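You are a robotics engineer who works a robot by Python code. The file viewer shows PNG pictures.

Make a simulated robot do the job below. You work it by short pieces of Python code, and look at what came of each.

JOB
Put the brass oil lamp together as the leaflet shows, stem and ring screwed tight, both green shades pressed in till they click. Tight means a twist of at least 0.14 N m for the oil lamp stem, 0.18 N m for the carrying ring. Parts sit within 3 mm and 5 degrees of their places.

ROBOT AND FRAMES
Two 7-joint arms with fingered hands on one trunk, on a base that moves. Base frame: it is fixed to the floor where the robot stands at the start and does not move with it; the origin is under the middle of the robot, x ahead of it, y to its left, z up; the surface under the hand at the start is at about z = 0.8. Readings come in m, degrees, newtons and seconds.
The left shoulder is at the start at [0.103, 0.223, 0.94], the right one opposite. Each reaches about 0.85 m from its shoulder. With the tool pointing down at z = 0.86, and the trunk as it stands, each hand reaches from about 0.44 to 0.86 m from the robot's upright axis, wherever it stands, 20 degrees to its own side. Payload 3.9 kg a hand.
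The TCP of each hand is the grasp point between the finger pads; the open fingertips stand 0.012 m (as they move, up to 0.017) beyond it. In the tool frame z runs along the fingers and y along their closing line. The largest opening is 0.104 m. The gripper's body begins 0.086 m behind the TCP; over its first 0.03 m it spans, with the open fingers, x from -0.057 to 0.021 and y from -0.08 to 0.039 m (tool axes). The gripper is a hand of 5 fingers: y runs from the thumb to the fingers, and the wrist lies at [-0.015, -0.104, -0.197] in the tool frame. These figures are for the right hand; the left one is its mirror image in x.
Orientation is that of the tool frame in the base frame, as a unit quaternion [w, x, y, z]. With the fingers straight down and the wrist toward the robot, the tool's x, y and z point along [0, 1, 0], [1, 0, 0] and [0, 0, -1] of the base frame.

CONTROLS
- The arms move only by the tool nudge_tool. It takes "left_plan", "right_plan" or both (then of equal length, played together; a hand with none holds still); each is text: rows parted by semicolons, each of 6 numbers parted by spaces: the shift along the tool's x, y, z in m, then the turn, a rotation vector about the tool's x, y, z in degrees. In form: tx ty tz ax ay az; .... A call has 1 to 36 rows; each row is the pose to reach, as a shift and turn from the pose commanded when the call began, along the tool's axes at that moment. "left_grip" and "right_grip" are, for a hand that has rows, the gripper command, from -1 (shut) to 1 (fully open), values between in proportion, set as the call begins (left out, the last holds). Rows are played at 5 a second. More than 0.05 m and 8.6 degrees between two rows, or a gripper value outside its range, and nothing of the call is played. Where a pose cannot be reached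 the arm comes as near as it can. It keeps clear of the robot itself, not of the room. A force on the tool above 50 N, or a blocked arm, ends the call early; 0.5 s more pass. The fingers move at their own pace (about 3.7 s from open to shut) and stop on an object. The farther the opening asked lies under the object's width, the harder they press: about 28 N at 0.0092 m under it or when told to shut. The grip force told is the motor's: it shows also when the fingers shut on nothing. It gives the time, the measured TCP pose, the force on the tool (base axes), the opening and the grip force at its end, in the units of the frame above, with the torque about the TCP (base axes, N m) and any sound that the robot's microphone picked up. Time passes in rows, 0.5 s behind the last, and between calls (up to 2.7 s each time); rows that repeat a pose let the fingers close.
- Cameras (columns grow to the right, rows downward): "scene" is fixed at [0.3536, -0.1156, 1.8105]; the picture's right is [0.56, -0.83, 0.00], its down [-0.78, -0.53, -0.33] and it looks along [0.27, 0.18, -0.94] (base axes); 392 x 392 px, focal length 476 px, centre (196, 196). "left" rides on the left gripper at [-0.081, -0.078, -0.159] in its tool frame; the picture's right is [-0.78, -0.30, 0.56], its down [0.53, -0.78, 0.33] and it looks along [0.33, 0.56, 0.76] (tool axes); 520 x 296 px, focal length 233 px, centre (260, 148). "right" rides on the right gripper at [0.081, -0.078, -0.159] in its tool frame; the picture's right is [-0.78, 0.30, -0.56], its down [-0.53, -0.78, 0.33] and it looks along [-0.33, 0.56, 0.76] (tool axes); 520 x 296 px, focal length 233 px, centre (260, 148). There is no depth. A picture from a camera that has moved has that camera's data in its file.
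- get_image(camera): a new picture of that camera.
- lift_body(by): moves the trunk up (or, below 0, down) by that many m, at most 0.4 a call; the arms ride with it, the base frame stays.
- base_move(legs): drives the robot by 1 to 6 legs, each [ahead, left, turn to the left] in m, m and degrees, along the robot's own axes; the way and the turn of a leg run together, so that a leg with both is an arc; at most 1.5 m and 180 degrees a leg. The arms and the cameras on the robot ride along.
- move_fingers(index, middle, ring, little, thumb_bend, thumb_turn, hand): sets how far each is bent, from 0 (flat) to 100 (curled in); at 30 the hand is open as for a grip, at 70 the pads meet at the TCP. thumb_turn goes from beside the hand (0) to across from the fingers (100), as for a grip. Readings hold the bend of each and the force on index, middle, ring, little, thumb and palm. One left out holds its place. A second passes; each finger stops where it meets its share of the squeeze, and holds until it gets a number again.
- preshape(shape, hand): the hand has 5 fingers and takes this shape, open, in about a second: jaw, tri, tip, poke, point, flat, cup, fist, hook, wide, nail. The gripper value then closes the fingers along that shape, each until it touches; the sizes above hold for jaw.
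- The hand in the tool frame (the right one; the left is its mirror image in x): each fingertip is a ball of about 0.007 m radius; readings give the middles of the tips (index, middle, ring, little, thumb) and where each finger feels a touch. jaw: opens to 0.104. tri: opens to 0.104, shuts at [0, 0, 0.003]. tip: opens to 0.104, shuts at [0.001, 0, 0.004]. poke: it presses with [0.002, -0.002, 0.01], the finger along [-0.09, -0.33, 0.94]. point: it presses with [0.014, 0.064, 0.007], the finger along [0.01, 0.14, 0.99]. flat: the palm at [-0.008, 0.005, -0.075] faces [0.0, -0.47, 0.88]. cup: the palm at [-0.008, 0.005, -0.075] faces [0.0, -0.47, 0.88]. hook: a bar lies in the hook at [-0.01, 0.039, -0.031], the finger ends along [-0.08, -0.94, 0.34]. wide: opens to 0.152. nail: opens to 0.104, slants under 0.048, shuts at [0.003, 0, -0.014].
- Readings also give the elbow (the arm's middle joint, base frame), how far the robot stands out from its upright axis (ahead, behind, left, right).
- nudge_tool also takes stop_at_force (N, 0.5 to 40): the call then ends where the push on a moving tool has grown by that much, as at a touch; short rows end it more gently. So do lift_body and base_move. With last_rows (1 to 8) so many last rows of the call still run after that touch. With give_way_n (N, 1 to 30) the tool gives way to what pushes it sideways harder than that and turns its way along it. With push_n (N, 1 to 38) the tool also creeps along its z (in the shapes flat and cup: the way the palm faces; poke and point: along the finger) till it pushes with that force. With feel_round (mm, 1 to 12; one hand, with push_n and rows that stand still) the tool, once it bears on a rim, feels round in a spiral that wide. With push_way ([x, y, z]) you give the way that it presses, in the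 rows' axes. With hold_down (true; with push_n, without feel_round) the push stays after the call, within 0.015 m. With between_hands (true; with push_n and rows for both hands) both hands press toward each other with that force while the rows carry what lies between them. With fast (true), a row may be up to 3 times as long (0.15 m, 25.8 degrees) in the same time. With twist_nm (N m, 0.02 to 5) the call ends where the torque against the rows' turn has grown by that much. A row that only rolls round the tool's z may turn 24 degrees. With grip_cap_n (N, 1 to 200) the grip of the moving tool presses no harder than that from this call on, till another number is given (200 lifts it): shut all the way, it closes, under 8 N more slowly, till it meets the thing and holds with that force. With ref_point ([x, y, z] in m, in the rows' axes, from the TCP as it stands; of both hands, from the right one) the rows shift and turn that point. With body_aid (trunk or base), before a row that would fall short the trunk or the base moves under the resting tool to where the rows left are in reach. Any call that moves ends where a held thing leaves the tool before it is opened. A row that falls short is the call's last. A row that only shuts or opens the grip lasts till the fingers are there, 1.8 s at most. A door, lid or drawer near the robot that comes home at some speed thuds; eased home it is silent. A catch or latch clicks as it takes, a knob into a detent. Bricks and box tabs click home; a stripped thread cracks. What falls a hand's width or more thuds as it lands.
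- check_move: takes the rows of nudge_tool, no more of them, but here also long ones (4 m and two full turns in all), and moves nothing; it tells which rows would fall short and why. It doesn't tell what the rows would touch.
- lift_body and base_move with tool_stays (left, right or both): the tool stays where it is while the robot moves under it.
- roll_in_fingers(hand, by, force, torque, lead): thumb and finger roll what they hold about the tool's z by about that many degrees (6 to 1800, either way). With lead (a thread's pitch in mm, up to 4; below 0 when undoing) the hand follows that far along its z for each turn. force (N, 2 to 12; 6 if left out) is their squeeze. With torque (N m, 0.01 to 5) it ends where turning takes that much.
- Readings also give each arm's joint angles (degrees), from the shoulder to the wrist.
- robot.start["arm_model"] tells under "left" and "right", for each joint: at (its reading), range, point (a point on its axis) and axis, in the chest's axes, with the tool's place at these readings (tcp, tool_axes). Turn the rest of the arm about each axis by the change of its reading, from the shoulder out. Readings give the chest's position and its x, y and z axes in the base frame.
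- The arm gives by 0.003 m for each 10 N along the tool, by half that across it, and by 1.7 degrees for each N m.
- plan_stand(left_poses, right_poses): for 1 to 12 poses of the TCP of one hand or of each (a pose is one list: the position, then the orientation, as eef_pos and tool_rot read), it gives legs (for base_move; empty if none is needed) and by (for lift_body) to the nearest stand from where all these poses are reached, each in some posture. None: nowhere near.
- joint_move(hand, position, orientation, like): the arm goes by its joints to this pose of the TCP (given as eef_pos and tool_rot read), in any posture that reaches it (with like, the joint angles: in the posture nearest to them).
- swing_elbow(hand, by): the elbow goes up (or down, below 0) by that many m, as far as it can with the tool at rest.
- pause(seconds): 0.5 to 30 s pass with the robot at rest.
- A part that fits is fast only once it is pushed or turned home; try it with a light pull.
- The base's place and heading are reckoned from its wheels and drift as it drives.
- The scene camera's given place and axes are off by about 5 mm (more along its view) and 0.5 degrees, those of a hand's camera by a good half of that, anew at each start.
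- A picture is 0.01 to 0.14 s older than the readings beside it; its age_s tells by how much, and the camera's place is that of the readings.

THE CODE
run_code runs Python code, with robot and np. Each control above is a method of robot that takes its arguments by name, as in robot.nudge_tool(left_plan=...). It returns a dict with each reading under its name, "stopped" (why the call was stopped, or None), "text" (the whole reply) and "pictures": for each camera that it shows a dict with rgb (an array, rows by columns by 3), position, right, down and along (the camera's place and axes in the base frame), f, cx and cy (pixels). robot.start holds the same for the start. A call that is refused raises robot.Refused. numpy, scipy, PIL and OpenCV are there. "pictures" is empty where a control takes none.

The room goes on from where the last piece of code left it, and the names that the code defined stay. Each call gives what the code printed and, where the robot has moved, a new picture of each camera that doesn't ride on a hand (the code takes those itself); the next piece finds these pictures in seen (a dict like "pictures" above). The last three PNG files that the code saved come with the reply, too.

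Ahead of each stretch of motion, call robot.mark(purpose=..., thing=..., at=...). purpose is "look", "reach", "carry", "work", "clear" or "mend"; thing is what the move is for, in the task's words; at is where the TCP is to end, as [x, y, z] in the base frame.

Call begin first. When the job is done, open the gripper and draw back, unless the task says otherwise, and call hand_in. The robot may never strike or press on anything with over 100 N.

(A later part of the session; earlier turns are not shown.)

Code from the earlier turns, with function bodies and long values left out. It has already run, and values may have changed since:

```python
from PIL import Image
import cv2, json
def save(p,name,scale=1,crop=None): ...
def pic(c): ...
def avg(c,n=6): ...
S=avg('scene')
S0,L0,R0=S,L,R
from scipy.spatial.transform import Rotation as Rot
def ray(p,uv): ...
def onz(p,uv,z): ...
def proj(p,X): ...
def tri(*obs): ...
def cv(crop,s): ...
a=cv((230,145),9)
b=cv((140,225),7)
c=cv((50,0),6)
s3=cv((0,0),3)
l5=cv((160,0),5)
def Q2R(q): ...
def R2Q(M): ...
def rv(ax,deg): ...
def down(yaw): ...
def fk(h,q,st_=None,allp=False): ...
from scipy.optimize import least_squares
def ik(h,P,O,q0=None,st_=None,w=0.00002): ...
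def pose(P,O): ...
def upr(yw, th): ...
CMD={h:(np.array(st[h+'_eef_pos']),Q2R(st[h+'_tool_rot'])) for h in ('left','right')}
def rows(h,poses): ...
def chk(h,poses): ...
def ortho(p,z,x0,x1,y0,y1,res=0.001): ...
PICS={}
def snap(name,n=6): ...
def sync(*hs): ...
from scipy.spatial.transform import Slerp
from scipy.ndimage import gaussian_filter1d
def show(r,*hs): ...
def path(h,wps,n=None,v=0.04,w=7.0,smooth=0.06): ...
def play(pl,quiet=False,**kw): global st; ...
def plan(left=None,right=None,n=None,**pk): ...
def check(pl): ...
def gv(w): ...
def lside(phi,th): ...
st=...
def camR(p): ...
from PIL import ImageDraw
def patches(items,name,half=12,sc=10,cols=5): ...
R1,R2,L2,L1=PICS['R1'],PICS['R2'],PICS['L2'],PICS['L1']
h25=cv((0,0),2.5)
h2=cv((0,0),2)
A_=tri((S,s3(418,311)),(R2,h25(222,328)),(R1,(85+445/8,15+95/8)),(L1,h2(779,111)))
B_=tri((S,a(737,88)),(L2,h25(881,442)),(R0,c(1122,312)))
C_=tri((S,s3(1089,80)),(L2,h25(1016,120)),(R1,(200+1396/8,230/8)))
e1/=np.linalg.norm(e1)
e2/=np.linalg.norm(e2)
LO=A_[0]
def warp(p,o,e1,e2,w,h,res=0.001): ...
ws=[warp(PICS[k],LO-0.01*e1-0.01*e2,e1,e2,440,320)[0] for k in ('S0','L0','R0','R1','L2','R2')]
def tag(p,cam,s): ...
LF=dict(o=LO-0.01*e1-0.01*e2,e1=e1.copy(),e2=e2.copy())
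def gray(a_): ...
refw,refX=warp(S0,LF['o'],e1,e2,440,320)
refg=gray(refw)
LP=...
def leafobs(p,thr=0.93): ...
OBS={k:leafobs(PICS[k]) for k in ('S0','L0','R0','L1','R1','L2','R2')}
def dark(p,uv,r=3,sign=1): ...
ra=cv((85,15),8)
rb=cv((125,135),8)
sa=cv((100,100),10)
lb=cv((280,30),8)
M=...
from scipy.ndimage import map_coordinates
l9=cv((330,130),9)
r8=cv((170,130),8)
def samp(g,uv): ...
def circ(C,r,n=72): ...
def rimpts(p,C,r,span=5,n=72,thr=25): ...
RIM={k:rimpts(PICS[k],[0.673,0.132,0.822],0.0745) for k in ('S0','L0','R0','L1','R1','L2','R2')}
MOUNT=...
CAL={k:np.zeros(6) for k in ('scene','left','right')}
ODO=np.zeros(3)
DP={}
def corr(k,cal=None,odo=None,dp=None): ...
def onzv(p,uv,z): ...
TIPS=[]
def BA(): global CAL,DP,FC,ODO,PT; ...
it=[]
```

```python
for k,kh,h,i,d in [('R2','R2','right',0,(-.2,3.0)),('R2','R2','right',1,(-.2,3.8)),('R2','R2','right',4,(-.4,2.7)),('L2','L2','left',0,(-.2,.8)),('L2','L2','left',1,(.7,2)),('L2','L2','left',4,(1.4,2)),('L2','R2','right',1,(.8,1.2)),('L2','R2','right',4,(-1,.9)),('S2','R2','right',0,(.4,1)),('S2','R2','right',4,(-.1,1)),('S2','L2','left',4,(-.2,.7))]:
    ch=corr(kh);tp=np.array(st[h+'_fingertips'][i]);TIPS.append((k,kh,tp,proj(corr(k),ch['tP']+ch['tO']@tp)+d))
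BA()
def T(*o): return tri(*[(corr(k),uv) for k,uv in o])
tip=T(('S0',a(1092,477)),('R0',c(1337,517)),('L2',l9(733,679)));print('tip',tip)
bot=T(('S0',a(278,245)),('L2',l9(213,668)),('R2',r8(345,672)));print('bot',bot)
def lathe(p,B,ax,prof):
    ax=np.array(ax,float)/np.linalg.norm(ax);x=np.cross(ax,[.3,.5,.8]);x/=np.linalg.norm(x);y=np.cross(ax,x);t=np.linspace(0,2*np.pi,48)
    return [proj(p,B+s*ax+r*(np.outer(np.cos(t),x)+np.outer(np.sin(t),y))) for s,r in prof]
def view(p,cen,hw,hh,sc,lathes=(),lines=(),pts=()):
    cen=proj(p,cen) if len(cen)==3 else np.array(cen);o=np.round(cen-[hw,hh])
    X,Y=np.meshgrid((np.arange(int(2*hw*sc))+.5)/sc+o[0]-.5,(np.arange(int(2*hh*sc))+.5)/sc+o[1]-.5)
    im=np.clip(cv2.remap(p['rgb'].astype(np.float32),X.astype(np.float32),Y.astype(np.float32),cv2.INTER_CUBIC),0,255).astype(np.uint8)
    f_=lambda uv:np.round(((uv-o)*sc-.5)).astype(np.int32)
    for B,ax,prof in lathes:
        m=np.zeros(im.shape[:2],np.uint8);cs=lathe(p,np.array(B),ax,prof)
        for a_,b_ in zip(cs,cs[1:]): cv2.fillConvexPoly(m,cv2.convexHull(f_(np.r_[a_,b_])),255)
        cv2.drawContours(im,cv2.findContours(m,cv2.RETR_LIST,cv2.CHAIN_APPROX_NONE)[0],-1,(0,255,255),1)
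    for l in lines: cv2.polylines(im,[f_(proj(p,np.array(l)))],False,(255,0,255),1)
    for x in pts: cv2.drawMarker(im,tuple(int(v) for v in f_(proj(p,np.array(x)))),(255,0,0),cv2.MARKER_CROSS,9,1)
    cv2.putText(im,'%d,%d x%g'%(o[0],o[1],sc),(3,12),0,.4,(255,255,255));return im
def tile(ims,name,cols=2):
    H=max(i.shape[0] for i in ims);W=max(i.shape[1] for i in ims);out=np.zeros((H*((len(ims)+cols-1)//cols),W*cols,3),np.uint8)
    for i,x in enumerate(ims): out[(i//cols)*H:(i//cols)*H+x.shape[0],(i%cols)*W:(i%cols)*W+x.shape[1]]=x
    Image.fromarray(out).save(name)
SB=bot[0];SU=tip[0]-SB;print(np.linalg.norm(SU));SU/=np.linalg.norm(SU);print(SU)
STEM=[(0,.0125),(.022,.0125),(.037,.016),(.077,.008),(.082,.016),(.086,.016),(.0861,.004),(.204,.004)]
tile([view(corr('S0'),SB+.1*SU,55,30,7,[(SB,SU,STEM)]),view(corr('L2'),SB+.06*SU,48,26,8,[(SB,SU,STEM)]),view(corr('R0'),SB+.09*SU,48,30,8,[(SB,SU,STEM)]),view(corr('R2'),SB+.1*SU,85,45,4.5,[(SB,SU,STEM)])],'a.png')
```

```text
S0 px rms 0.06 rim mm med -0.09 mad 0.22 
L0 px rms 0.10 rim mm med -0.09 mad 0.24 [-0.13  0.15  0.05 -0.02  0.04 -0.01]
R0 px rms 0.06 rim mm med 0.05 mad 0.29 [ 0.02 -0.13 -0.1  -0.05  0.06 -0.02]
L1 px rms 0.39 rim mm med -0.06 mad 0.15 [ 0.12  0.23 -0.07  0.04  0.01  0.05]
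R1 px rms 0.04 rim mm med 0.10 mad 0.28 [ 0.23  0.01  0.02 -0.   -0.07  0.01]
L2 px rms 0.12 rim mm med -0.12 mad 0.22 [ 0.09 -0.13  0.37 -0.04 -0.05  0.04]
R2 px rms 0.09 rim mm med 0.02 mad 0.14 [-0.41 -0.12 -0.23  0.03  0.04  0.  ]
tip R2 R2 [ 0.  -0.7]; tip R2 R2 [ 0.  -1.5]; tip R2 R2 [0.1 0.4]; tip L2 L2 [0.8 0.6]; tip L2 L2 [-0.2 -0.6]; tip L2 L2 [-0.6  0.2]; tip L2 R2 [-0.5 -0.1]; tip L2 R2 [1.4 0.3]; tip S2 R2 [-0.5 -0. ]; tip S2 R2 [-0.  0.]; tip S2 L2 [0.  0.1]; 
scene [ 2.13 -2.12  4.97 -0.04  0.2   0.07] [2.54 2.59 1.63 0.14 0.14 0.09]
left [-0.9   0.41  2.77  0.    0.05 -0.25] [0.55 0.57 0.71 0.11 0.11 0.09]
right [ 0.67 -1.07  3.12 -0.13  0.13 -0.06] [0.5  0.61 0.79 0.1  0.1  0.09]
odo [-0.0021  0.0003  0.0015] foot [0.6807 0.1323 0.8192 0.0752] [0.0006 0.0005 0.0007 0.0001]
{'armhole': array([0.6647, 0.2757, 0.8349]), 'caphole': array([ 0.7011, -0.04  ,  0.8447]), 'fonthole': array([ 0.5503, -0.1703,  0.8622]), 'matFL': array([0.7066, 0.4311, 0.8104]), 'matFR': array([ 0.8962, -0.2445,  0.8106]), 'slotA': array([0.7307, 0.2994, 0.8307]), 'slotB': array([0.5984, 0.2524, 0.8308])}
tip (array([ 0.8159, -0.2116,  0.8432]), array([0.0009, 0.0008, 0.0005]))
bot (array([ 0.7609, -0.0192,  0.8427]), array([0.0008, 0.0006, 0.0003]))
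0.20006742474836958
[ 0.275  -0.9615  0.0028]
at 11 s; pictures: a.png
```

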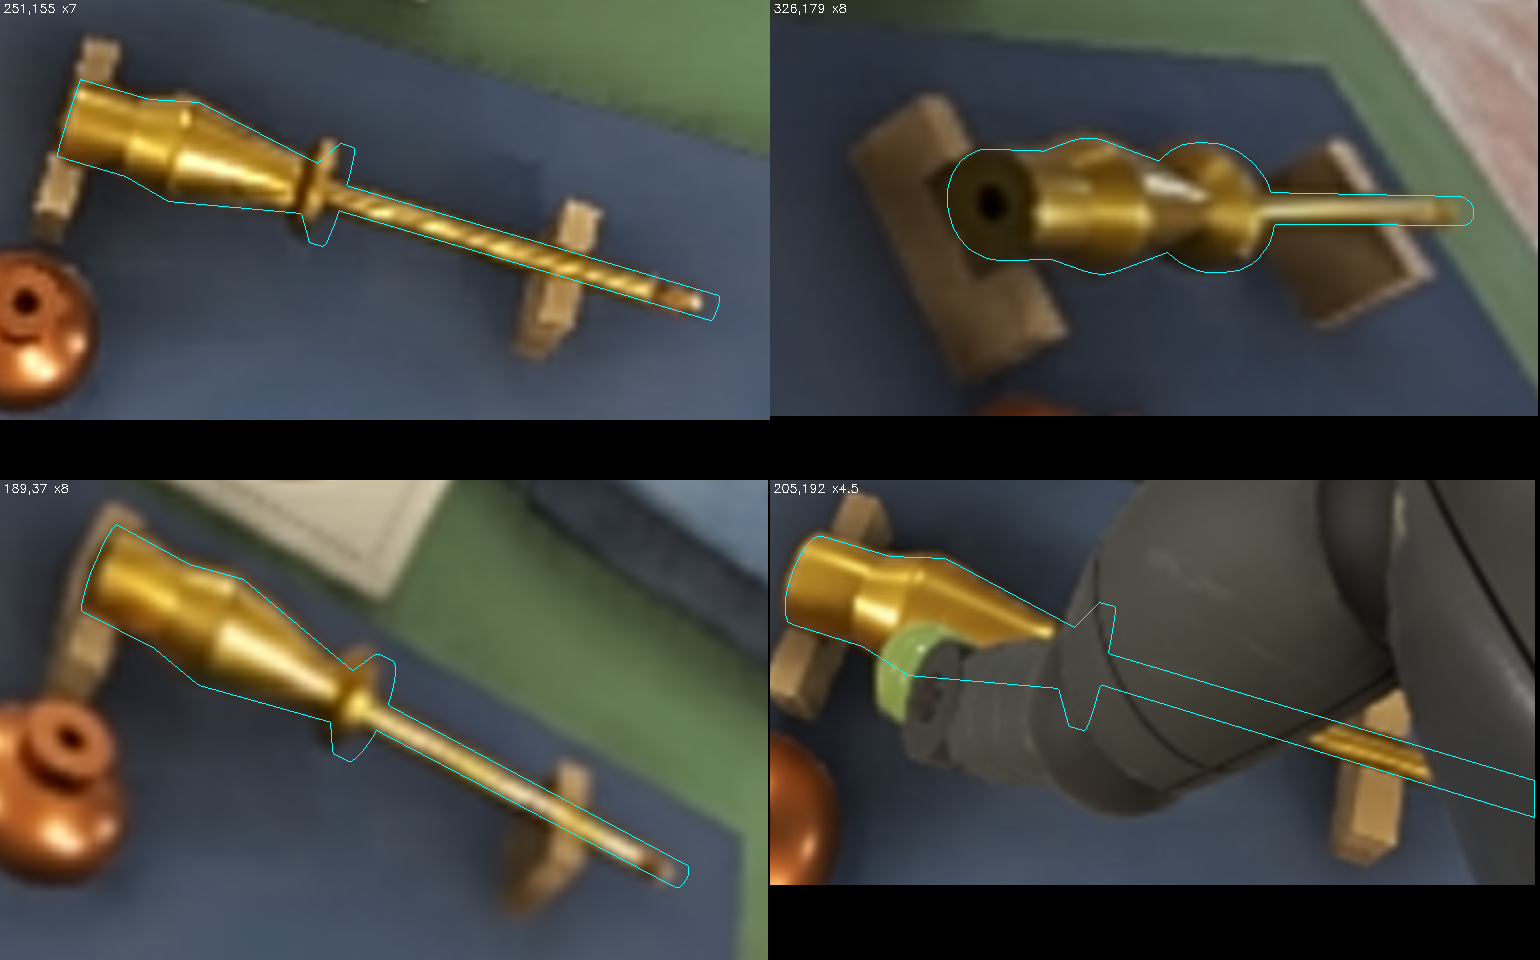

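```python
STEM=[(0,.012),(.02,.012),(.034,.0165),(.073,.008),(.0765,.0155),(.080,.0155),(.0801,.004),(.2,.004)]
ZM=0.8105
print('flat top',T(('S0',sa(825,628)),('L0',lb(865,308)),('R0',(50+615/10,108/10)),('R1',ra(860,669))))
print('stud top',T(('S0',sa(820,610)),('R0',(50+621/10,47/10)),('R1',ra(873,652))))
F0=np.array([FC[0],FC[1],0]);Z=[0,0,1]
FT=[(.855,.0145),(.8551,.004),(.864,.004)]
tile([view(corr(k),F0+[0,0,.857],18,18,12,[(F0,Z,FT)]) for k in ('S0','L0','R0','R1','L2','R2')],'a.png',3)
print('ringtop',T(('S0',b(615,116)),('R0',c(752,610)),('R1',rb(915,470))))
print('ringbase',T(('S0',b(606,168)),('R0',c(714,700)),('R1',rb(815,520))))
for n_,o in {'bl1':(('S0',b(114,206)),('R0',c(120,680)),('R1',rb(168,538))),'bl2':(('S0',b(629,373)),('R0',c(755,875)),('R1',rb(855,797))),'bl3':(('S0',b(586,513)),('R0',c(718,1000)),('R1',rb(800,980))),'bl4':(('S0',b(66,332)),('R0',c(45,815)),('R1',rb(52,742))),
 'sh1top':(('S0',b(197,268)),('R0',c(245,686)),('R1',rb(355,655))),'sh2top':(('S0',b(500,366)),('R0',c(665,818)),('R1',rb(805,818))),'sp1':(('S0',b(745,324)),('R0',c(879,812)),('R1',rb(1034,733)))}.items(): print(n_,T(*o))
FONT=[(0,.012),(.01,.024),(.024,.030),(.038,.029),(.0517,.026)];FN=np.r_[PT['fonthole'][:2],ZM]
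CAP=[(0,.025),(.008,.0245),(.018,.019),(.024,.0105),(.0342,.0105)];CP=np.r_[PT['caphole'][:2],ZM]
tile([view(corr(k),CP+[0,0,.015],22,22,9,[(CP,Z,CAP)]) for k in ('S0','R0','L2')]+[view(corr('R2'),CP+[0,0,.015],33,33,6,[(CP,Z,CAP)])]+[view(corr(k),FN+[0,0,.03],33,33,6,[(FN,Z,FONT)]) for k in ('S1','R0')],'b.png',3)
```

```text
flat top (array([0.6796, 0.132 , 0.8546]), array([0.0005, 0.0002, 0.0003, 0.0004]))
stud top (array([0.677 , 0.1312, 0.8695]), array([0.0004, 0.0014, 0.0017]))
ringtop (array([ 0.5827, -0.0445,  0.8707]), array([0.0008, 0.0009, 0.0006]))
ringbase (array([ 0.5807, -0.0475,  0.8178]), array([0.0002, 0.0005, 0.0004]))
bl1 (array([0.4872, 0.0673, 0.8289]), array([0.0003, 0.0002, 0.0004]))
bl2 (array([ 0.5295, -0.0869,  0.831 ]), array([0.0004, 0.0002, 0.0005]))
bl3 (array([ 0.4902, -0.0976,  0.829 ]), array([0.0012, 0.0006, 0.0009]))
bl4 (array([0.4486, 0.0579, 0.8274]), array([0.0005, 0.0009, 0.001 ]))
sh1top (array([0.479 , 0.0304, 0.8833]), array([0.0029, 0.0019, 0.0014]))
sh2top (array([ 0.5027, -0.0574,  0.8869]), array([0.001 , 0.0012, 0.0008]))
sp1 (array([ 0.5561, -0.1068,  0.8581]), array([0.0012, 0.0009, 0.0008]))
at 11 s; pictures: a.png, b.png
```

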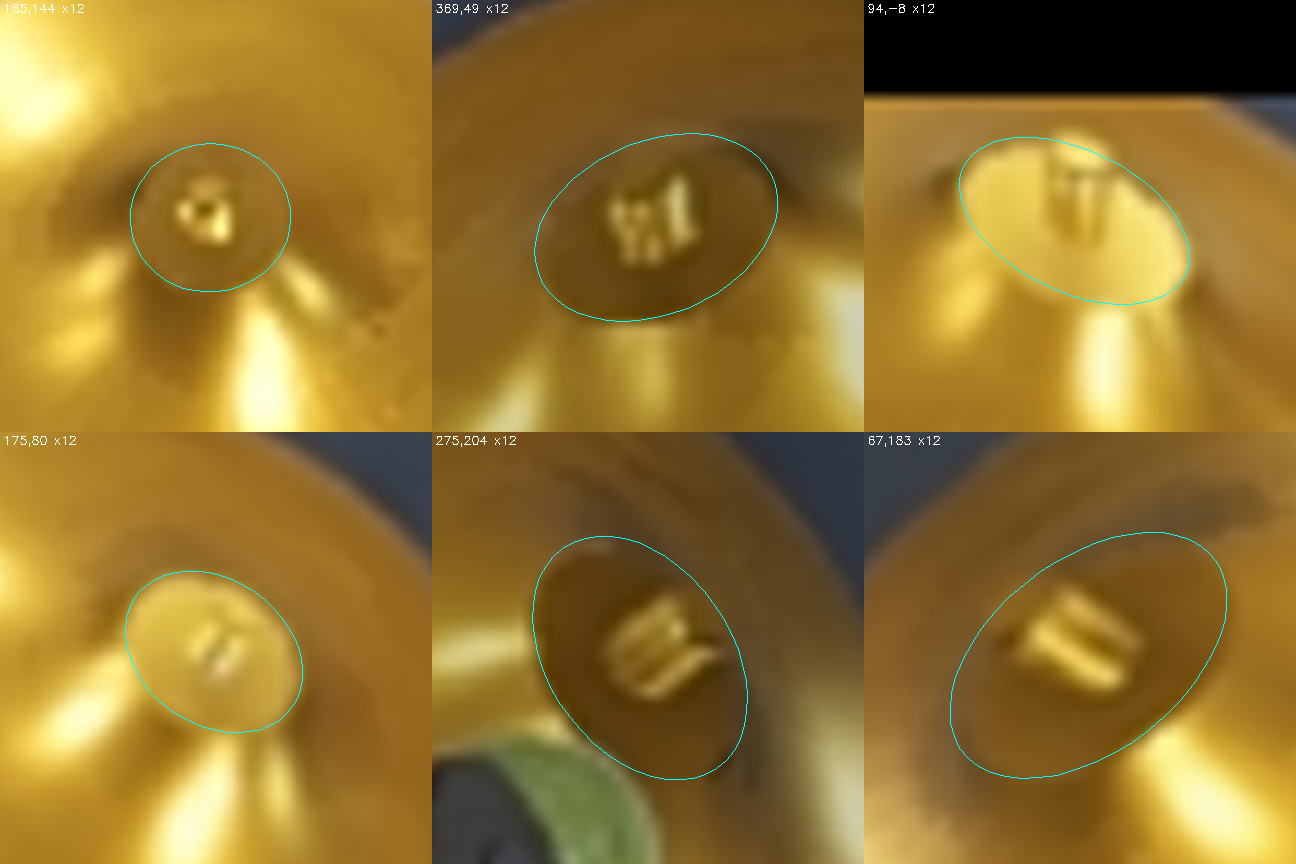

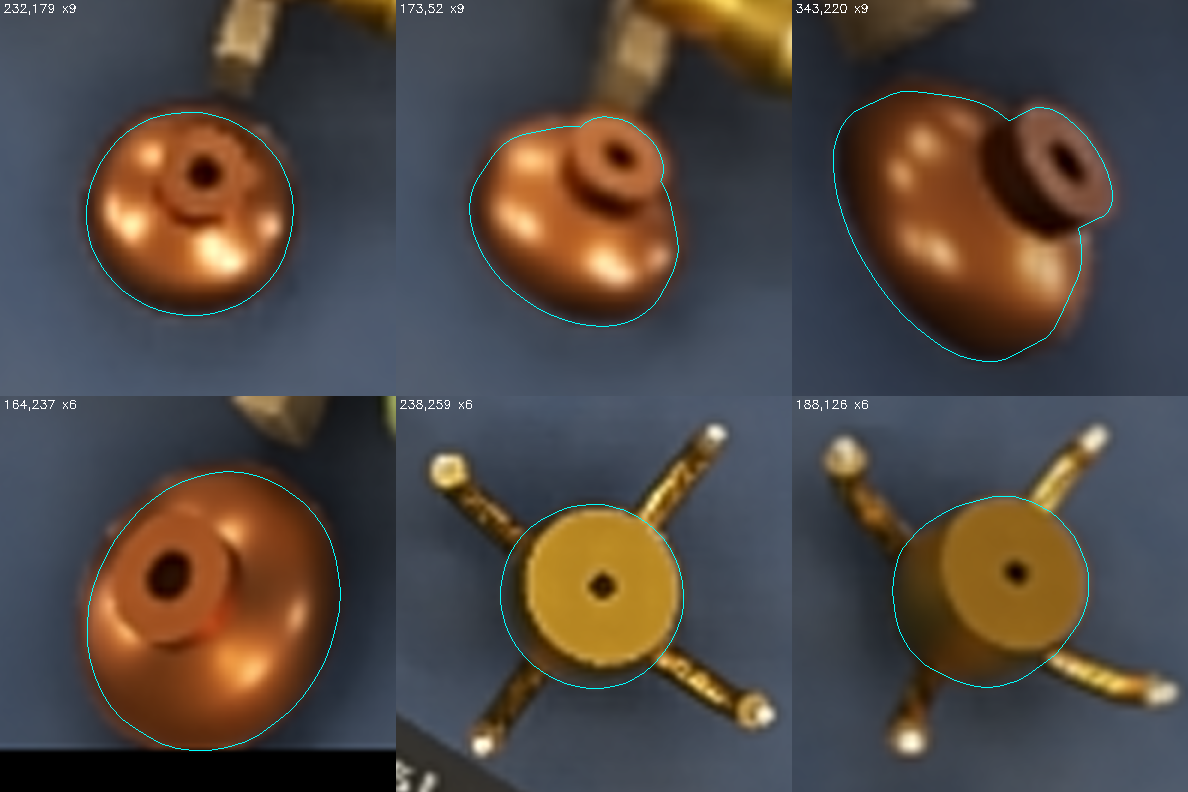

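```python
cR=corr('R2');cL=corr('L2')
def onplane(p,uv,P0,n):
    o,d=ray(p,uv);return o+d*((P0-o)@n)/(d@n)
J={}
for n_,uv,x in (('PIP',(968,295),-.028),('DIP',(1095,403),-.026),('tip',(1222,398),-.025),('iDIP',(840,190),.009),('iPIP',(965,125),.010)):
    X=onplane(cL,l9(*uv),cR['tP']+cR['tO']@[x,0,0],cR['tO'][:,0]);J[n_]=cR['tO'].T@(X-cR['tP']);print(n_,J[n_])
SU[2]=0;SU/=np.linalg.norm(SU);SB[2]=0.843;SB[:2]+=0.0003*np.array([.96,.27])
OG=down(15.96)@rv([0,1,0],40)
pr=np.array(STEM);ss=np.linspace(0,.2,801);rr=np.interp(ss,pr[:,0],pr[:,1])
for s0 in (.042,.046,.05,.054):
    PG=SB+s0*SU-OG@[0,0,.0025];out=[]
    for A1,A2 in ((J['PIP'],J['DIP']),(J['DIP'],J['tip']),(J['PIP']+[-.015,0,-.012],J['DIP']+[-.013,0,-.01]),(np.array([-.009,.018,.004]),np.array([-.009,.03,-.006]))):
        m=9
        for t in np.linspace(0,1,11):
            X=PG+OG@(A1+(A2-A1)*t)-SB;s=X@SU;r_=np.linalg.norm(X-s*SU);m=min(m,np.hypot(ss-s,rr-r_).min())
        out.append(round(m-.0075,4))
    print(s0,out)
```

```text
PIP [-0.028   0.0265 -0.0368]
DIP [-0.026  -0.0024 -0.0409]
tip [-0.025  -0.0098 -0.0587]
iDIP [ 0.009   0.0424 -0.014 ]
iPIP [ 0.01    0.045  -0.0393]
0.042 [np.float64(0.002), np.float64(0.0024), np.float64(0.0039), np.float64(-0.0018)]
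0.046 [np.float64(0.0045), np.float64(0.0052), np.float64(0.0039), np.float64(-0.001)]
0.05 [np.float64(0.0045), np.float64(0.0052), np.float64(0.0039), np.float64(-0.0001)]
0.054 [np.float64(0.0045), np.float64(0.0052), np.float64(0.0039), np.float64(0.0007)]
at 11 s; pictures: none, as the robot has not moved
```

```python
def rest(h,k):
    c_=corr(k);CMD[h]=((c_['tP']+np.array(PICS[k]['P']))/2,Rot.from_matrix([c_['tO'],PICS[k]['O']]).mean().as_matrix())
rest('right','R2');rest('left','L2')
PG=SB+0.050*SU-OG@[0,0,.0025];print(PG)
robot.mark(purpose='reach',thing='oil lamp stem',at=PG.tolist())
pl=plan(right=[(PG+[0,0,0.025],OG),(PG,OG)],n=7)
if check(pl):
    play(pl)
    if not st['stopped'] and np.linalg.norm(st['right_eef_pos']-PG)<0.0025:
        play({'right':[(PG,OG)]*4},right_grip=-1)
    print(st['right_fingertips'])
    snap('L3');snap('R3');snap('S3')
    tile([view(corr('L3'),PG,60,45,6,[(SB,SU,STEM)]),view(corr('R3'),PG,90,67,4,[(SB,SU,STEM)]),view(corr('S3'),PG,60,45,6,[(SB,SU,STEM)])],'a.png')
```

```text
[ 0.7754 -0.0688  0.8449]
7 rows: every row is in reach
t 12.3 stopped: None
  >> right joints allow a turn about the tool's z of: [80.0, -10.0]
  right pos [0.7753, -0.0708, 0.845] F [0.3, -0.4, -0.3] T [-0.01, -0.02, 0.0] w 0.0522 g 0.0 ff [0.0, 0.0, 0.0, 0.1, 0.1, 0.0] bend [50.0, 50.0, 95.0, 96.0, 50.0, 100.0] q [73.4, 37.1, -67.4, 38.5, 119.7, -52.3, -12.7]
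    right joints allow a turn about the tool's z of [80.0, -10.0]
   off right [-0.0001 -0.002   0.0001] [0.1  0.06 0.07]
t 15.9 stopped: None
  >> right joints allow a turn about the tool's z of: [80.0, -10.0]
  right pos [0.7754, -0.0709, 0.8453] F [2.2, 0.0, 0.0] T [0.08, 0.03, -0.14] w 0.0114 g 28.0 ff [15.5, 17.0, 0.1, 0.1, 23.7, 0.0] bend [63.0, 68.0, 100.0, 100.0, 62.0, 100.0] q [73.2, 38.0, -67.7, 40.4, 119.1, -51.2, -11.5]
    right_mean force [0.66, -0.31, 0.25]
    right_touch [[0.0098, 0.011, 0.0061], [-0.0062, 0.0066, 0.0041], None, None, [0.0035, -0.014, 0.0043]]
    right joints allow a turn about the tool's z of [80.0, -10.0]
   off right [-0.     -0.0021  0.0004] [-0.17 -0.09 -0.32]
[[0.0116, 0.0157, 0.0049], [-0.0073, 0.0109, 0.0029], [-0.0243, -0.0045, -0.066], [-0.0369, -0.0066, -0.0712], [0.0025, -0.0191, 0.0032]]
at 16 s; pictures: scene, a.png
```

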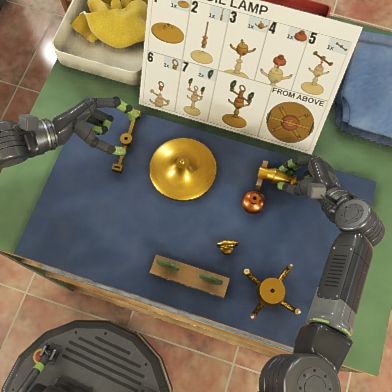

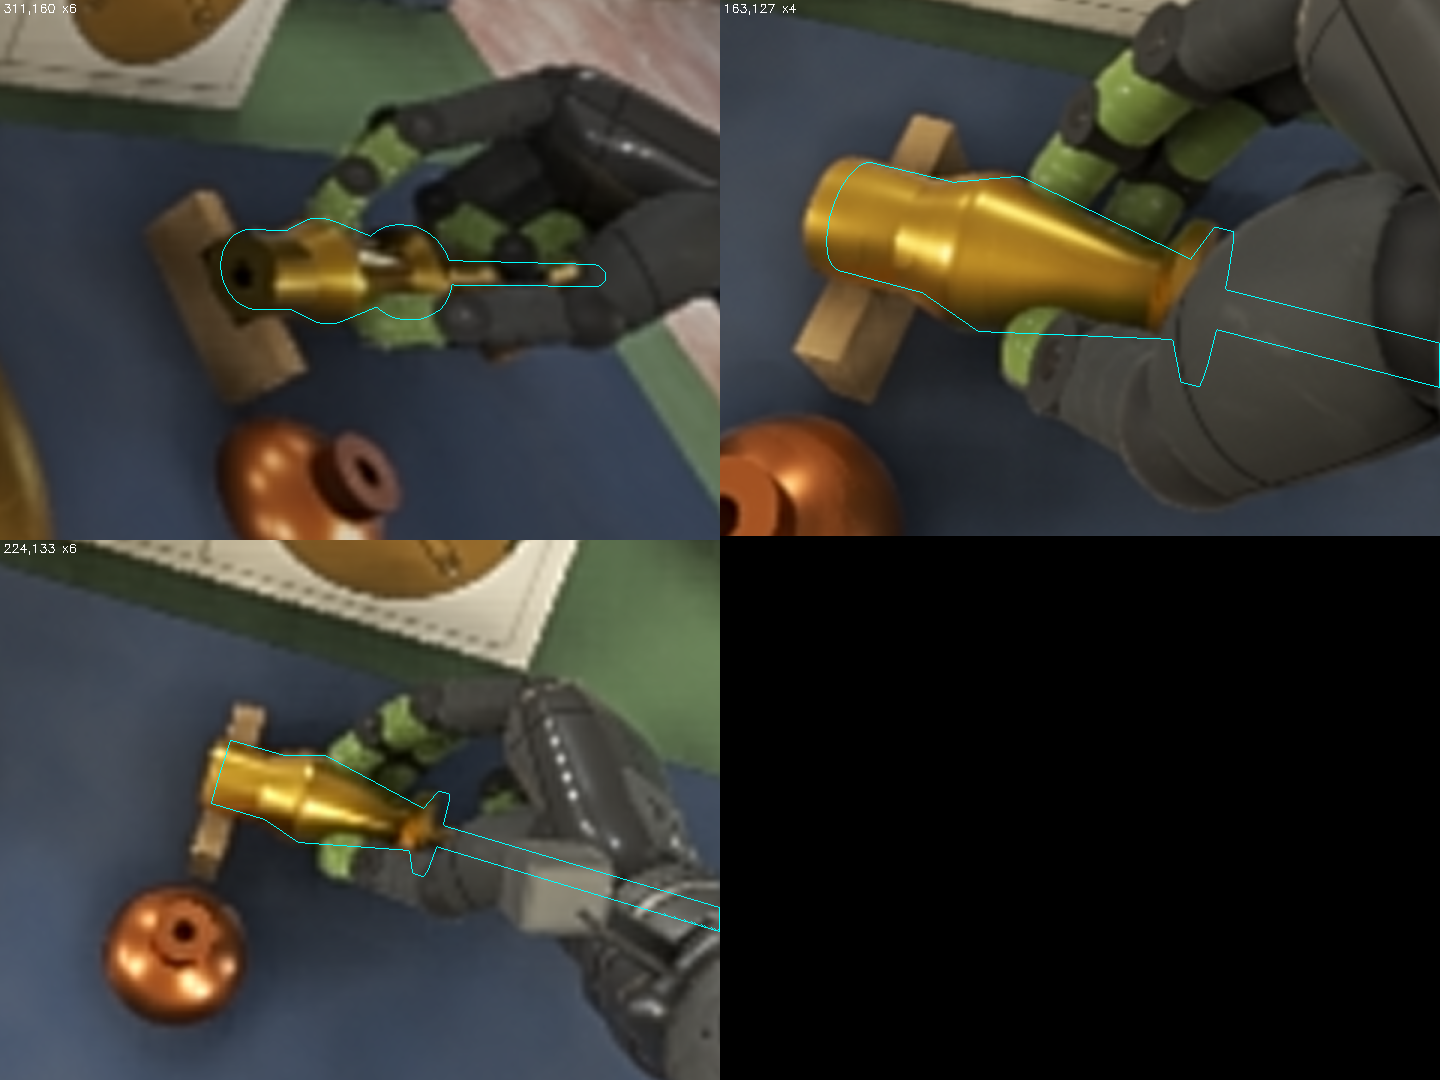

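```python
rest('right','R3')
robot.mark(purpose='carry',thing='oil lamp stem',at=[0.681,0.132,0.92])
P=CMD['right'][0];O=CMD['right'][1]
play({'right':[(P+[0,0,z],O) for z in (.003,.009,.018,.03,.043,.053,.058)]})
print(st['right_fingertips'])
snap('L4');snap('R4');snap('S4');P=np.array(st['right_eef_pos']);B=SB+[0,0,.058]-.004*SU
tile([view(corr('L4'),P,60,45,6,[(B,SU,STEM)]),view(corr('R4'),P,90,67,4,[(B,SU,STEM)]),view(corr('S4'),P+.04*SU,60,45,6,[(B,SU,STEM)])],'a.png')
```

```text
t 18.2 stopped: None
  >> right joints allow a turn about the tool's z of: [80.0, -20.0]
  right pos [0.775, -0.0718, 0.9007] F [0.0, -1.1, -3.8] T [-0.02, 0.0, -0.01] w 0.0113 g 27.9 ff [13.8, 15.8, 0.1, 0.0, 25.2, 0.1] bend [64.0, 68.0, 100.0, 100.0, 62.0, 100.0] q [77.9, 41.1, -68.2, 46.5, 115.5, -53.9, -3.6]
    right_touch [[0.0103, 0.0105, 0.0064], [-0.0056, 0.0071, 0.0031], None, None, [0.0037, -0.0137, 0.0042]]
    right joints allow a turn about the tool's z of [80.0, -20.0]
   off right [-0.0011 -0.0011 -0.0036] [-0.01  0.19  0.32]
[[0.0097, 0.014, 0.0044], [-0.0075, 0.0112, 0.003], [-0.0243, -0.0045, -0.066], [-0.0369, -0.0066, -0.0712], [0.0025, -0.0191, 0.0032]]
at 18 s; pictures: scene, a.png
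```

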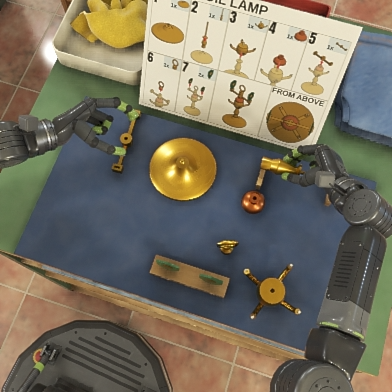

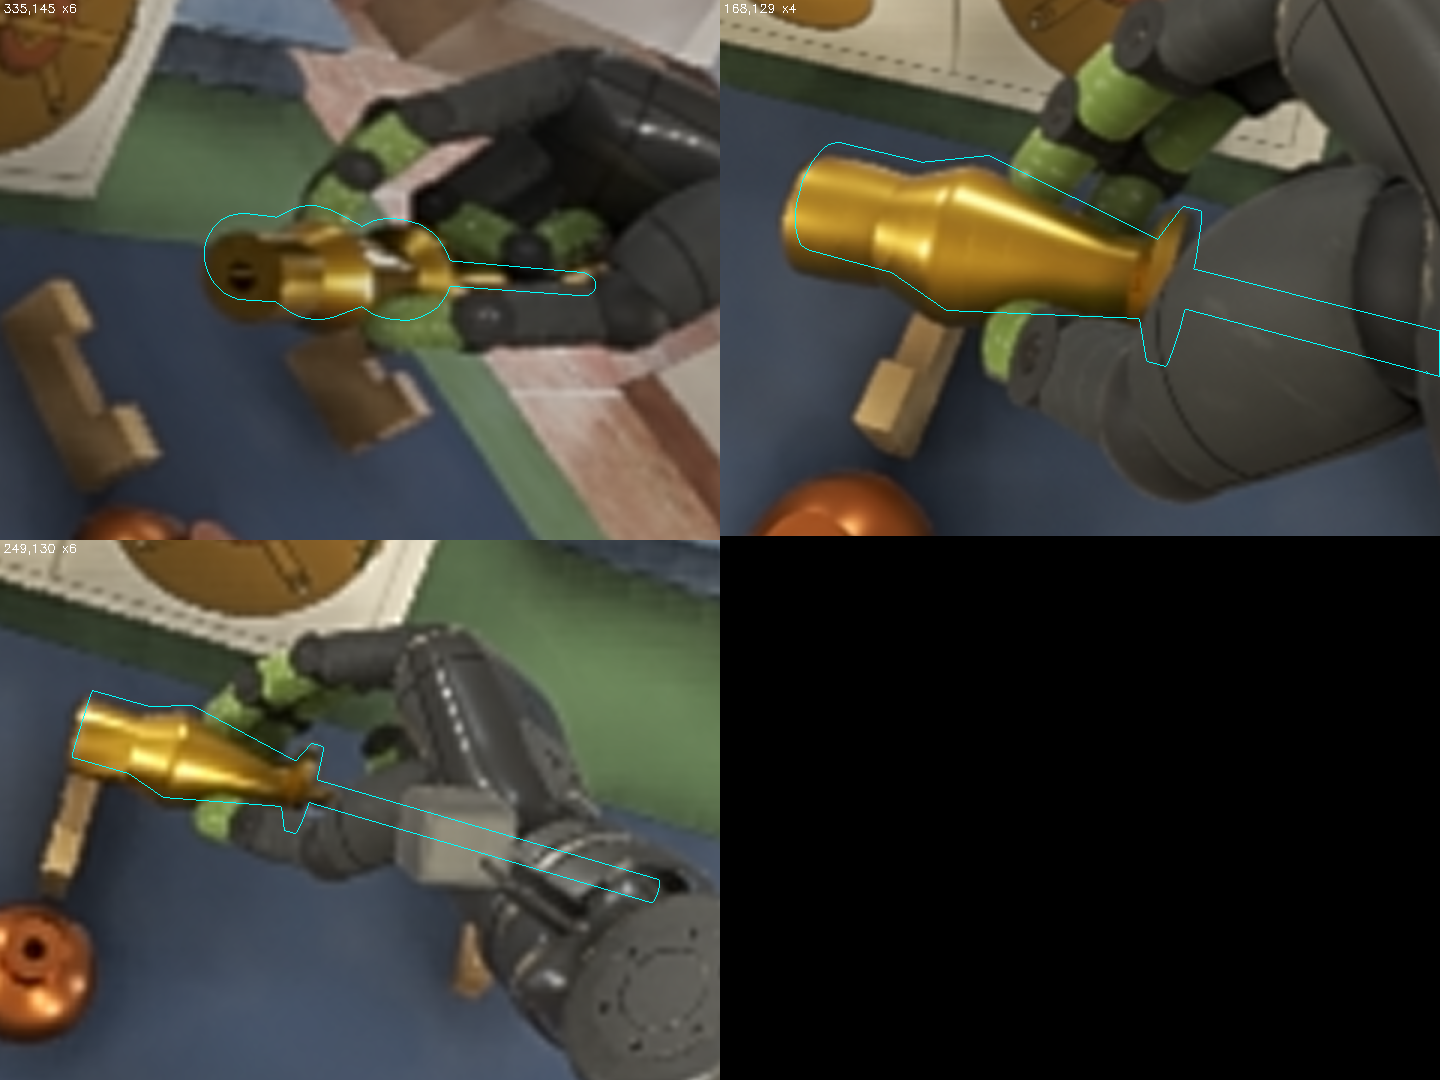

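```python
def gold(p): return p['rgb'][...,0]-0.75*p['rgb'][...,2]-0.25*p['rgb'][...,1]-1.0*np.clip(p['rgb'][...,1]-p['rgb'][...,0],0,None)
def basis(ax):
    x=np.cross(ax,[.3,.5,.8]);x/=np.linalg.norm(x);return x,np.cross(ax,x)
def outline(p,B,ax,prof,step=1.5):
    x,y=basis(ax);t=np.linspace(0,2*np.pi,120,endpoint=False);cc=np.outer(np.cos(t),x)+np.outer(np.sin(t),y)
    pr=np.array(prof);ss=np.unique(np.r_[pr[:,0],np.arange(pr[0,0],pr[-1,0],.0007)]);X=(B+ss[:,None,None]*ax+np.interp(ss,pr[:,0],pr[:,1])[:,None,None]*cc).reshape(-1,3);uv=proj(p,X)
    sc=6;H,W=p['rgb'].shape[:2];m=np.zeros((H*sc,W*sc),np.uint8);cs=[proj(p,B+s*ax+r*cc) for s,r in prof]
    for a_,b_ in zip(cs,cs[1:]): cv2.fillConvexPoly(m,cv2.convexHull(np.round(np.r_[a_,b_]*sc-.5).astype(np.int32)),255)
    ct=max(cv2.findContours(m,cv2.RETR_EXTERNAL,cv2.CHAIN_APPROX_NONE)[0],key=len)[:,0].astype(float);ct=(gaussian_filter1d(ct,4,axis=0,mode='wrap')+.5)/sc
    tg=np.roll(ct,-3,0)-np.roll(ct,3,0);n=np.stack([-tg[:,1],tg[:,0]],1);n/=np.linalg.norm(n,axis=1)[:,None]+1e-9
    if samp(m.astype(float),(ct+n)*sc).mean()>128: n=-n
    k=int(step*sc);ct,n=ct[::k],n[::k];ok=(ct[:,0]>4)&(ct[:,0]<W-4)&(ct[:,1]>4)&(ct[:,1]<H-4);ct,n=ct[ok],n[ok]
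    from scipy.spatial import cKDTree
    i=cKDTree(uv).query(ct)[1];return X[i],ct,n
def edges(g,ct,n,span,thr):
    s=np.arange(-span-1.5,span+1.51,.1);v=samp(g,ct[:,None]+s[None,:,None]*n[:,None]);d=-gaussian_filter1d(v,5,axis=1,order=1);i=d[:,15:-15].argmax(1)+15;r=np.arange(len(i))
    ok=(v[r,i-14]-v[r,i+14]>thr)&(i>15)&(i<len(s)-16);return s[i],ok
def fitlathe(ps,B,ax,prof,free='xyzab',spans=(4,2.5,1.5),chan=gold,thr=22,srange=None,verbose=True):
    B=np.array(B,float);ax=np.array(ax,float);ax/=np.linalg.norm(ax);gs=[np.clip(chan(p),-20,110) for p in ps];idx=['xyzab'.index(c_) for c_ in free]
    for span in spans:
        D=[]
        for j,(p,g) in enumerate(zip(ps,gs)):
            X,ct,n=outline(p,B,ax,prof);d,ok=edges(g,ct,n,span,thr)
            if srange and srange[j]: s_=(X-B)@ax;ok&=np.any([(s_>=lo-1e-6)&(s_<=hi+1e-6) for lo,hi in srange[j]],0)
            D.append((p,X[ok],n[ok],d[ok]))
        bx,by=basis(ax)
        def full(v): w=np.zeros(5);w[idx]=v;return w[:3],Rot.from_rotvec(w[3]*bx+w[4]*by).as_matrix()
        def f(v):
            t,Rm=full(v);return np.concatenate([((proj(p,B+t+(X-B)@Rm.T)-proj(p,X))*n).sum(1)-d for p,X,n,d in D]+[v*10])
        s=least_squares(f,np.zeros(len(idx)),loss='cauchy',f_scale=span/4,x_scale=.001);t,Rm=full(s.x);B=B+t;ax=Rm@ax
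    if verbose: print('fit',B,ax,'n',[len(d[1]) for d in D],'mad %.2f'%np.median(abs(s.fun)))
    return B,ax
c4=[corr(k) for k in ('L4','R4','S4')]
B,ax=fitlathe(c4,SB+[-.004,0,.056]-.005*SU,rv([0,0,1],3)@SU,STEM,srange=[None,[(0,.07)],[(0,.07)]])
tile([view(c4[0],P,60,45,6,[(B,ax,STEM)]),view(c4[1],P,90,67,4,[(B,ax,STEM)])],'a.png')
Bt=c4[1]['tO'].T@(B-c4[1]['tP']);At=c4[1]['tO'].T@ax;print(Bt,At)
def align(a_,b_):
    v=np.cross(a_,b_);return Rot.from_rotvec(v/(np.linalg.norm(v)+1e-12)*np.arctan2(np.linalg.norm(v),a_@b_)).as_matrix()
Zv=np.array([0,0,1.])
def stempose(psi,z,xy=None):
    O=upr(psi,40);O=align(O@At,Zv)@O;return np.r_[F0[:2] if xy is None else xy,z]-O@Bt,O
q=None
for psi in range(170,10,-15):
    P_,O_=stempose(psi,.864);q,e=ik('right',P_,O_,q);pts=fk('right',q,allp=True)[2];print(psi,q.round(),round(e,4),'wrist',pts[5],'elbow',pts[3],'cam',P_+O_@MOUNT['right'][0])
```

```text
fit [ 0.7564 -0.0148  0.899 ] [ 0.2836 -0.9582  0.037 ] n [63, 85, 43] mad 0.34
[ 0.0417 -0.003   0.0407] [-0.7447  0.0098 -0.6673]
170 [  88.    4.  -63.    8.  118. -106. -167.] 0.0058 wrist [ 0.75   -0.0249  1.0654] elbow [ 0.4525 -0.0754  1.0934] cam [ 0.7251 -0.0535  0.9672]
155 [  78.   21.  -60.   46.  119.  -85. -141.] 0.0 wrist [ 0.7156 -0.0377  1.0641] elbow [ 0.4452 -0.173   1.0441] cam [ 0.6755 -0.0586  0.9672]
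140 [  73.   29.  -60.   66.  114.  -67. -123.] 0.0 wrist [ 0.6704 -0.0409  1.0641] elbow [ 0.4293 -0.2203  1.0255] cam [ 0.6263 -0.0508  0.9672]
125 [  71.   34.  -63.   80.  103.  -51. -102.] 0.0 wrist [ 0.6259 -0.0323  1.0641] elbow [ 0.4178 -0.2484  1.0216] cam [ 0.5808 -0.0304  0.9672]
110 [ 70.  36. -64.  90.  79. -43. -72.] 0.0 wrist [ 0.5852 -0.0125  1.0641] elbow [ 0.4121 -0.2565  1.0158] cam [0.542  0.001  0.9672]
95 [ 65.  32. -59.  97.  50. -49. -43.] 0.0 wrist [0.551  0.0171 1.0641] elbow [ 0.4087 -0.2405  0.992 ] cam [0.5128 0.0413 0.9672]
80 [ 62.  26. -58.  99.  29. -61. -24.] 0.0 wrist [0.5256 0.0546 1.0641] elbow [ 0.4097 -0.2102  0.9732] cam [0.495  0.0879 0.9672]
65 [ 62.  19. -58.  97.  15. -73. -10.] 0.0 wrist [0.5108 0.0974 1.0641] elbow [ 0.4136 -0.1719  0.9649] cam [0.4898 0.1375 0.9672]
50 [ 63.  12. -59.  92.   5. -85.   0.] 0.0 wrist [0.5075 0.1426 1.0641] elbow [ 0.4174 -0.1295  0.9658] cam [0.4977 0.1867 0.9672]
35 [ 66.   5. -60.  82.  -2. -94.   9.] 0.0 wrist [0.5161 0.1871 1.0641] elbow [ 0.4189 -0.0856  0.9746] cam [0.518  0.2322 0.9672]
20 [  69.   -3.  -60.   69.   -7. -102.   17.] 0.0 wrist [0.5359 0.2278 1.0641] elbow [ 0.417  -0.0412  0.9912] cam [0.5494 0.2709 0.9672]
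at 18 s; pictures: a.png
```

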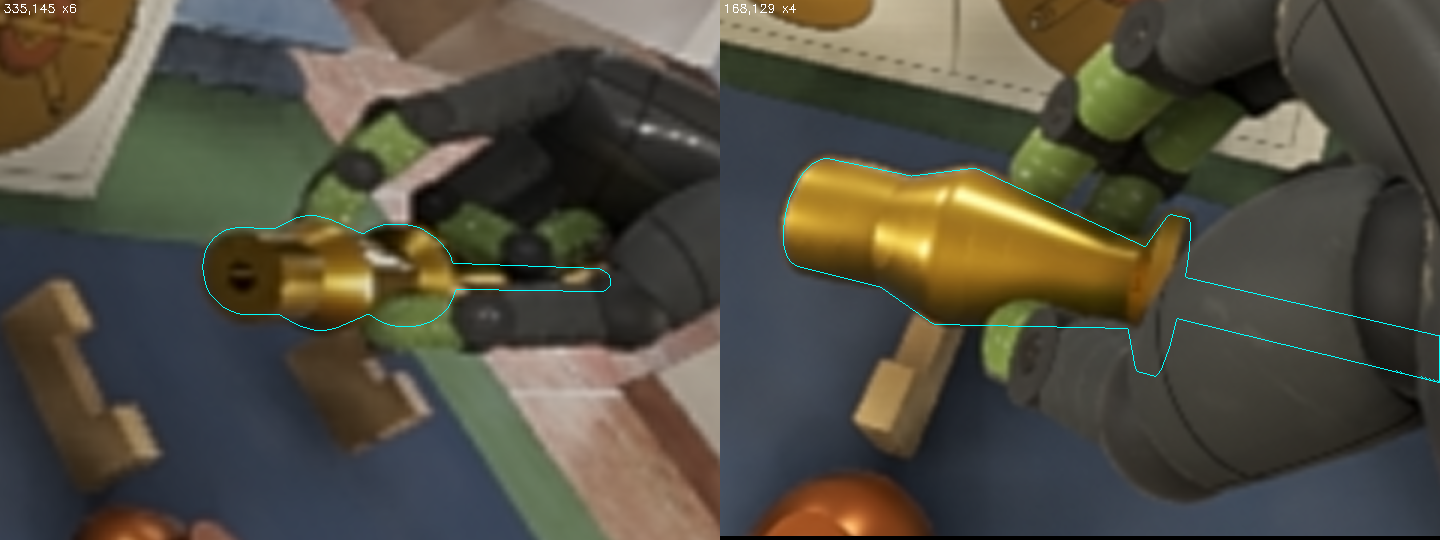

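```python
rest('right','R4')
LN=np.cross(LF['e1'],LF['e2']);LN*=-np.sign(LN[0]);LPT=PT['lf21']
P1,O1=stempose(145,.882);P0,O0=CMD['right']
sl=Slerp([0,1],Rot.from_matrix([O0,O1]))
wps=[(P0+(P1-P0)*t+[0,0,.045*np.sin(np.pi*t)],sl(t).as_matrix()) for t in (.2,.4,.6,.8,1)]
pl=plan(right=wps,n=24,smooth=0.03)
q=None;okk=True
for P_,O_ in pl['right'][::2]:
    q,e=ik('right',P_,O_,q);b0=P_+O_@Bt;b1=b0+.2*O_@At;cm=P_+O_@MOUNT['right'][0]
    print(b0,b1,cm,'leaf %.3f'%min((x-LPT)@LN for x in (b0,b1,cm,P_+O_@[0,.055,-.04])),q.round(),round(e,4))
    okk&=min(b0[2],b1[2])>.875 and cm[2]>.94 and min((x-LPT)@LN for x in (b0,b1,cm,P_+O_@[0,.055,-.04]))>.04
if okk and check(pl):
    play(pl);print(st['right_fingertips'],st['right_elbow'])
    snap('L5');snap('R5');snap('S5');c5=[corr(k) for k in ('L5','R5','S5')]
    B=c5[1]['tP']+c5[1]['tO']@Bt;ax=c5[1]['tO']@At;STUD=[(.855,.004),(.864,.004)]
    tile([view(c5[0],B+.09*ax,110,75,3.5,[(B,ax,STEM),(F0,Z,STUD)]),view(c5[1],B+.03*ax,110,75,3.5,[(B,ax,STEM),(F0,Z,STUD)]),view(c5[2],B+.1*ax,55,37,7,[(B,ax,STEM)])],'a.png')
```

```text
[ 0.7553 -0.0149  0.8982] [ 0.8137 -0.206   0.9063] [ 0.7091 -0.1295  1.0767] leaf 0.098 [ 78.  41. -68.  46. 116. -54.  -5.] 0.0
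[ 0.748  -0.0083  0.9029] [ 0.8187 -0.1948  0.918 ] [ 0.6969 -0.1241  1.0792] leaf 0.105 [ 77.  41. -67.  48. 116. -54.  -9.] 0.0
[0.7344 0.0044 0.9117] [ 0.8267 -0.1703  0.9431] [ 0.6741 -0.1151  1.0827] leaf 0.122 [ 77.  41. -64.  52. 117. -53. -19.] 0.0
[0.7185 0.0197 0.9206] [ 0.8324 -0.1347  0.9771] [ 0.6484 -0.1064  1.0828] leaf 0.134 [ 76.  41. -61.  55. 118. -54. -32.] 0.0
[0.7053 0.0341 0.9254] [ 0.8317 -0.0959  1.0097] [ 0.6287 -0.1004  1.0775] leaf 0.142 [ 75.  40. -58.  57. 119. -56. -46.] 0.0
[0.695  0.0481 0.9262] [ 0.8237 -0.0554  1.039 ] [ 0.6155 -0.0962  1.0676] leaf 0.154 [ 75.  38. -56.  59. 120. -59. -59.] 0.0
[0.6877 0.0621 0.9228] [ 0.8084 -0.0145  1.0626] [ 0.6092 -0.0924  1.0535] leaf 0.169 [ 75.  36. -55.  59. 120. -63. -73.] 0.0
[0.6831 0.0767 0.9155] [0.7861 0.0254 1.0791] [ 0.6095 -0.0878  1.0366] leaf 0.176 [ 74.  34. -54.  60. 119. -66. -86.] 0.0
[0.6808 0.0924 0.9059] [0.7576 0.0631 1.0882] [ 0.6155 -0.0812  1.0188] leaf 0.170 [ 74.  31. -54.  60. 118. -70. -99.] 0.0
[0.6802 0.1095 0.8947] [0.7243 0.0973 1.0894] [ 0.626  -0.0715  1.0016] leaf 0.161 [  74.   29.  -54.   60.  116.  -72. -112.] 0.0
[0.6804 0.1238 0.8862] [0.6967 0.1204 1.0855] [ 0.6362 -0.0615  0.9903] leaf 0.153 [  74.   27.  -55.   61.  115.  -74. -122.] 0.0
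[0.6807 0.1313 0.8824] [0.6825 0.131  1.0824] [ 0.6417 -0.0556  0.9858] leaf 0.149 [  74.   26.  -55.   61.  114.  -75. -126.] 0.0
24 rows: every row is in reach
t 24.1 stopped: None
  >> right joints allow a turn about the tool's z of: [80.0, -80.0]
  right pos [0.678, 0.1344, 0.9391] F [0.3, -0.3, -2.2] T [0.0, 0.02, 0.02] w 0.0114 g 28.2 ff [15.4, 11.1, 0.0, 0.0, 23.8, 0.0] bend [63.0, 67.0, 100.0, 100.0, 62.0, 100.0] q [74.6, 26.2, -55.9, 61.4, 114.3, -74.7, -126.7]
    right_touch [[0.008, 0.0101, 0.006], [-0.0077, 0.0076, 0.0018], None, None, [0.0005, -0.0139, 0.0041]]
    right joints allow a turn about the tool's z of [80.0, -80.0]
   off right [ 0.0007  0.0027 -0.0011] [0.39 0.17 0.07]
[[0.0086, 0.0148, 0.0052], [-0.0096, 0.0119, 0.0041], [-0.0256, -0.0037, -0.0641], [-0.0369, -0.0066, -0.0712], [0.0001, -0.0173, 0.0026]] [0.4365, -0.2045, 1.032]
at 24 s; pictures: scene, a.png
```

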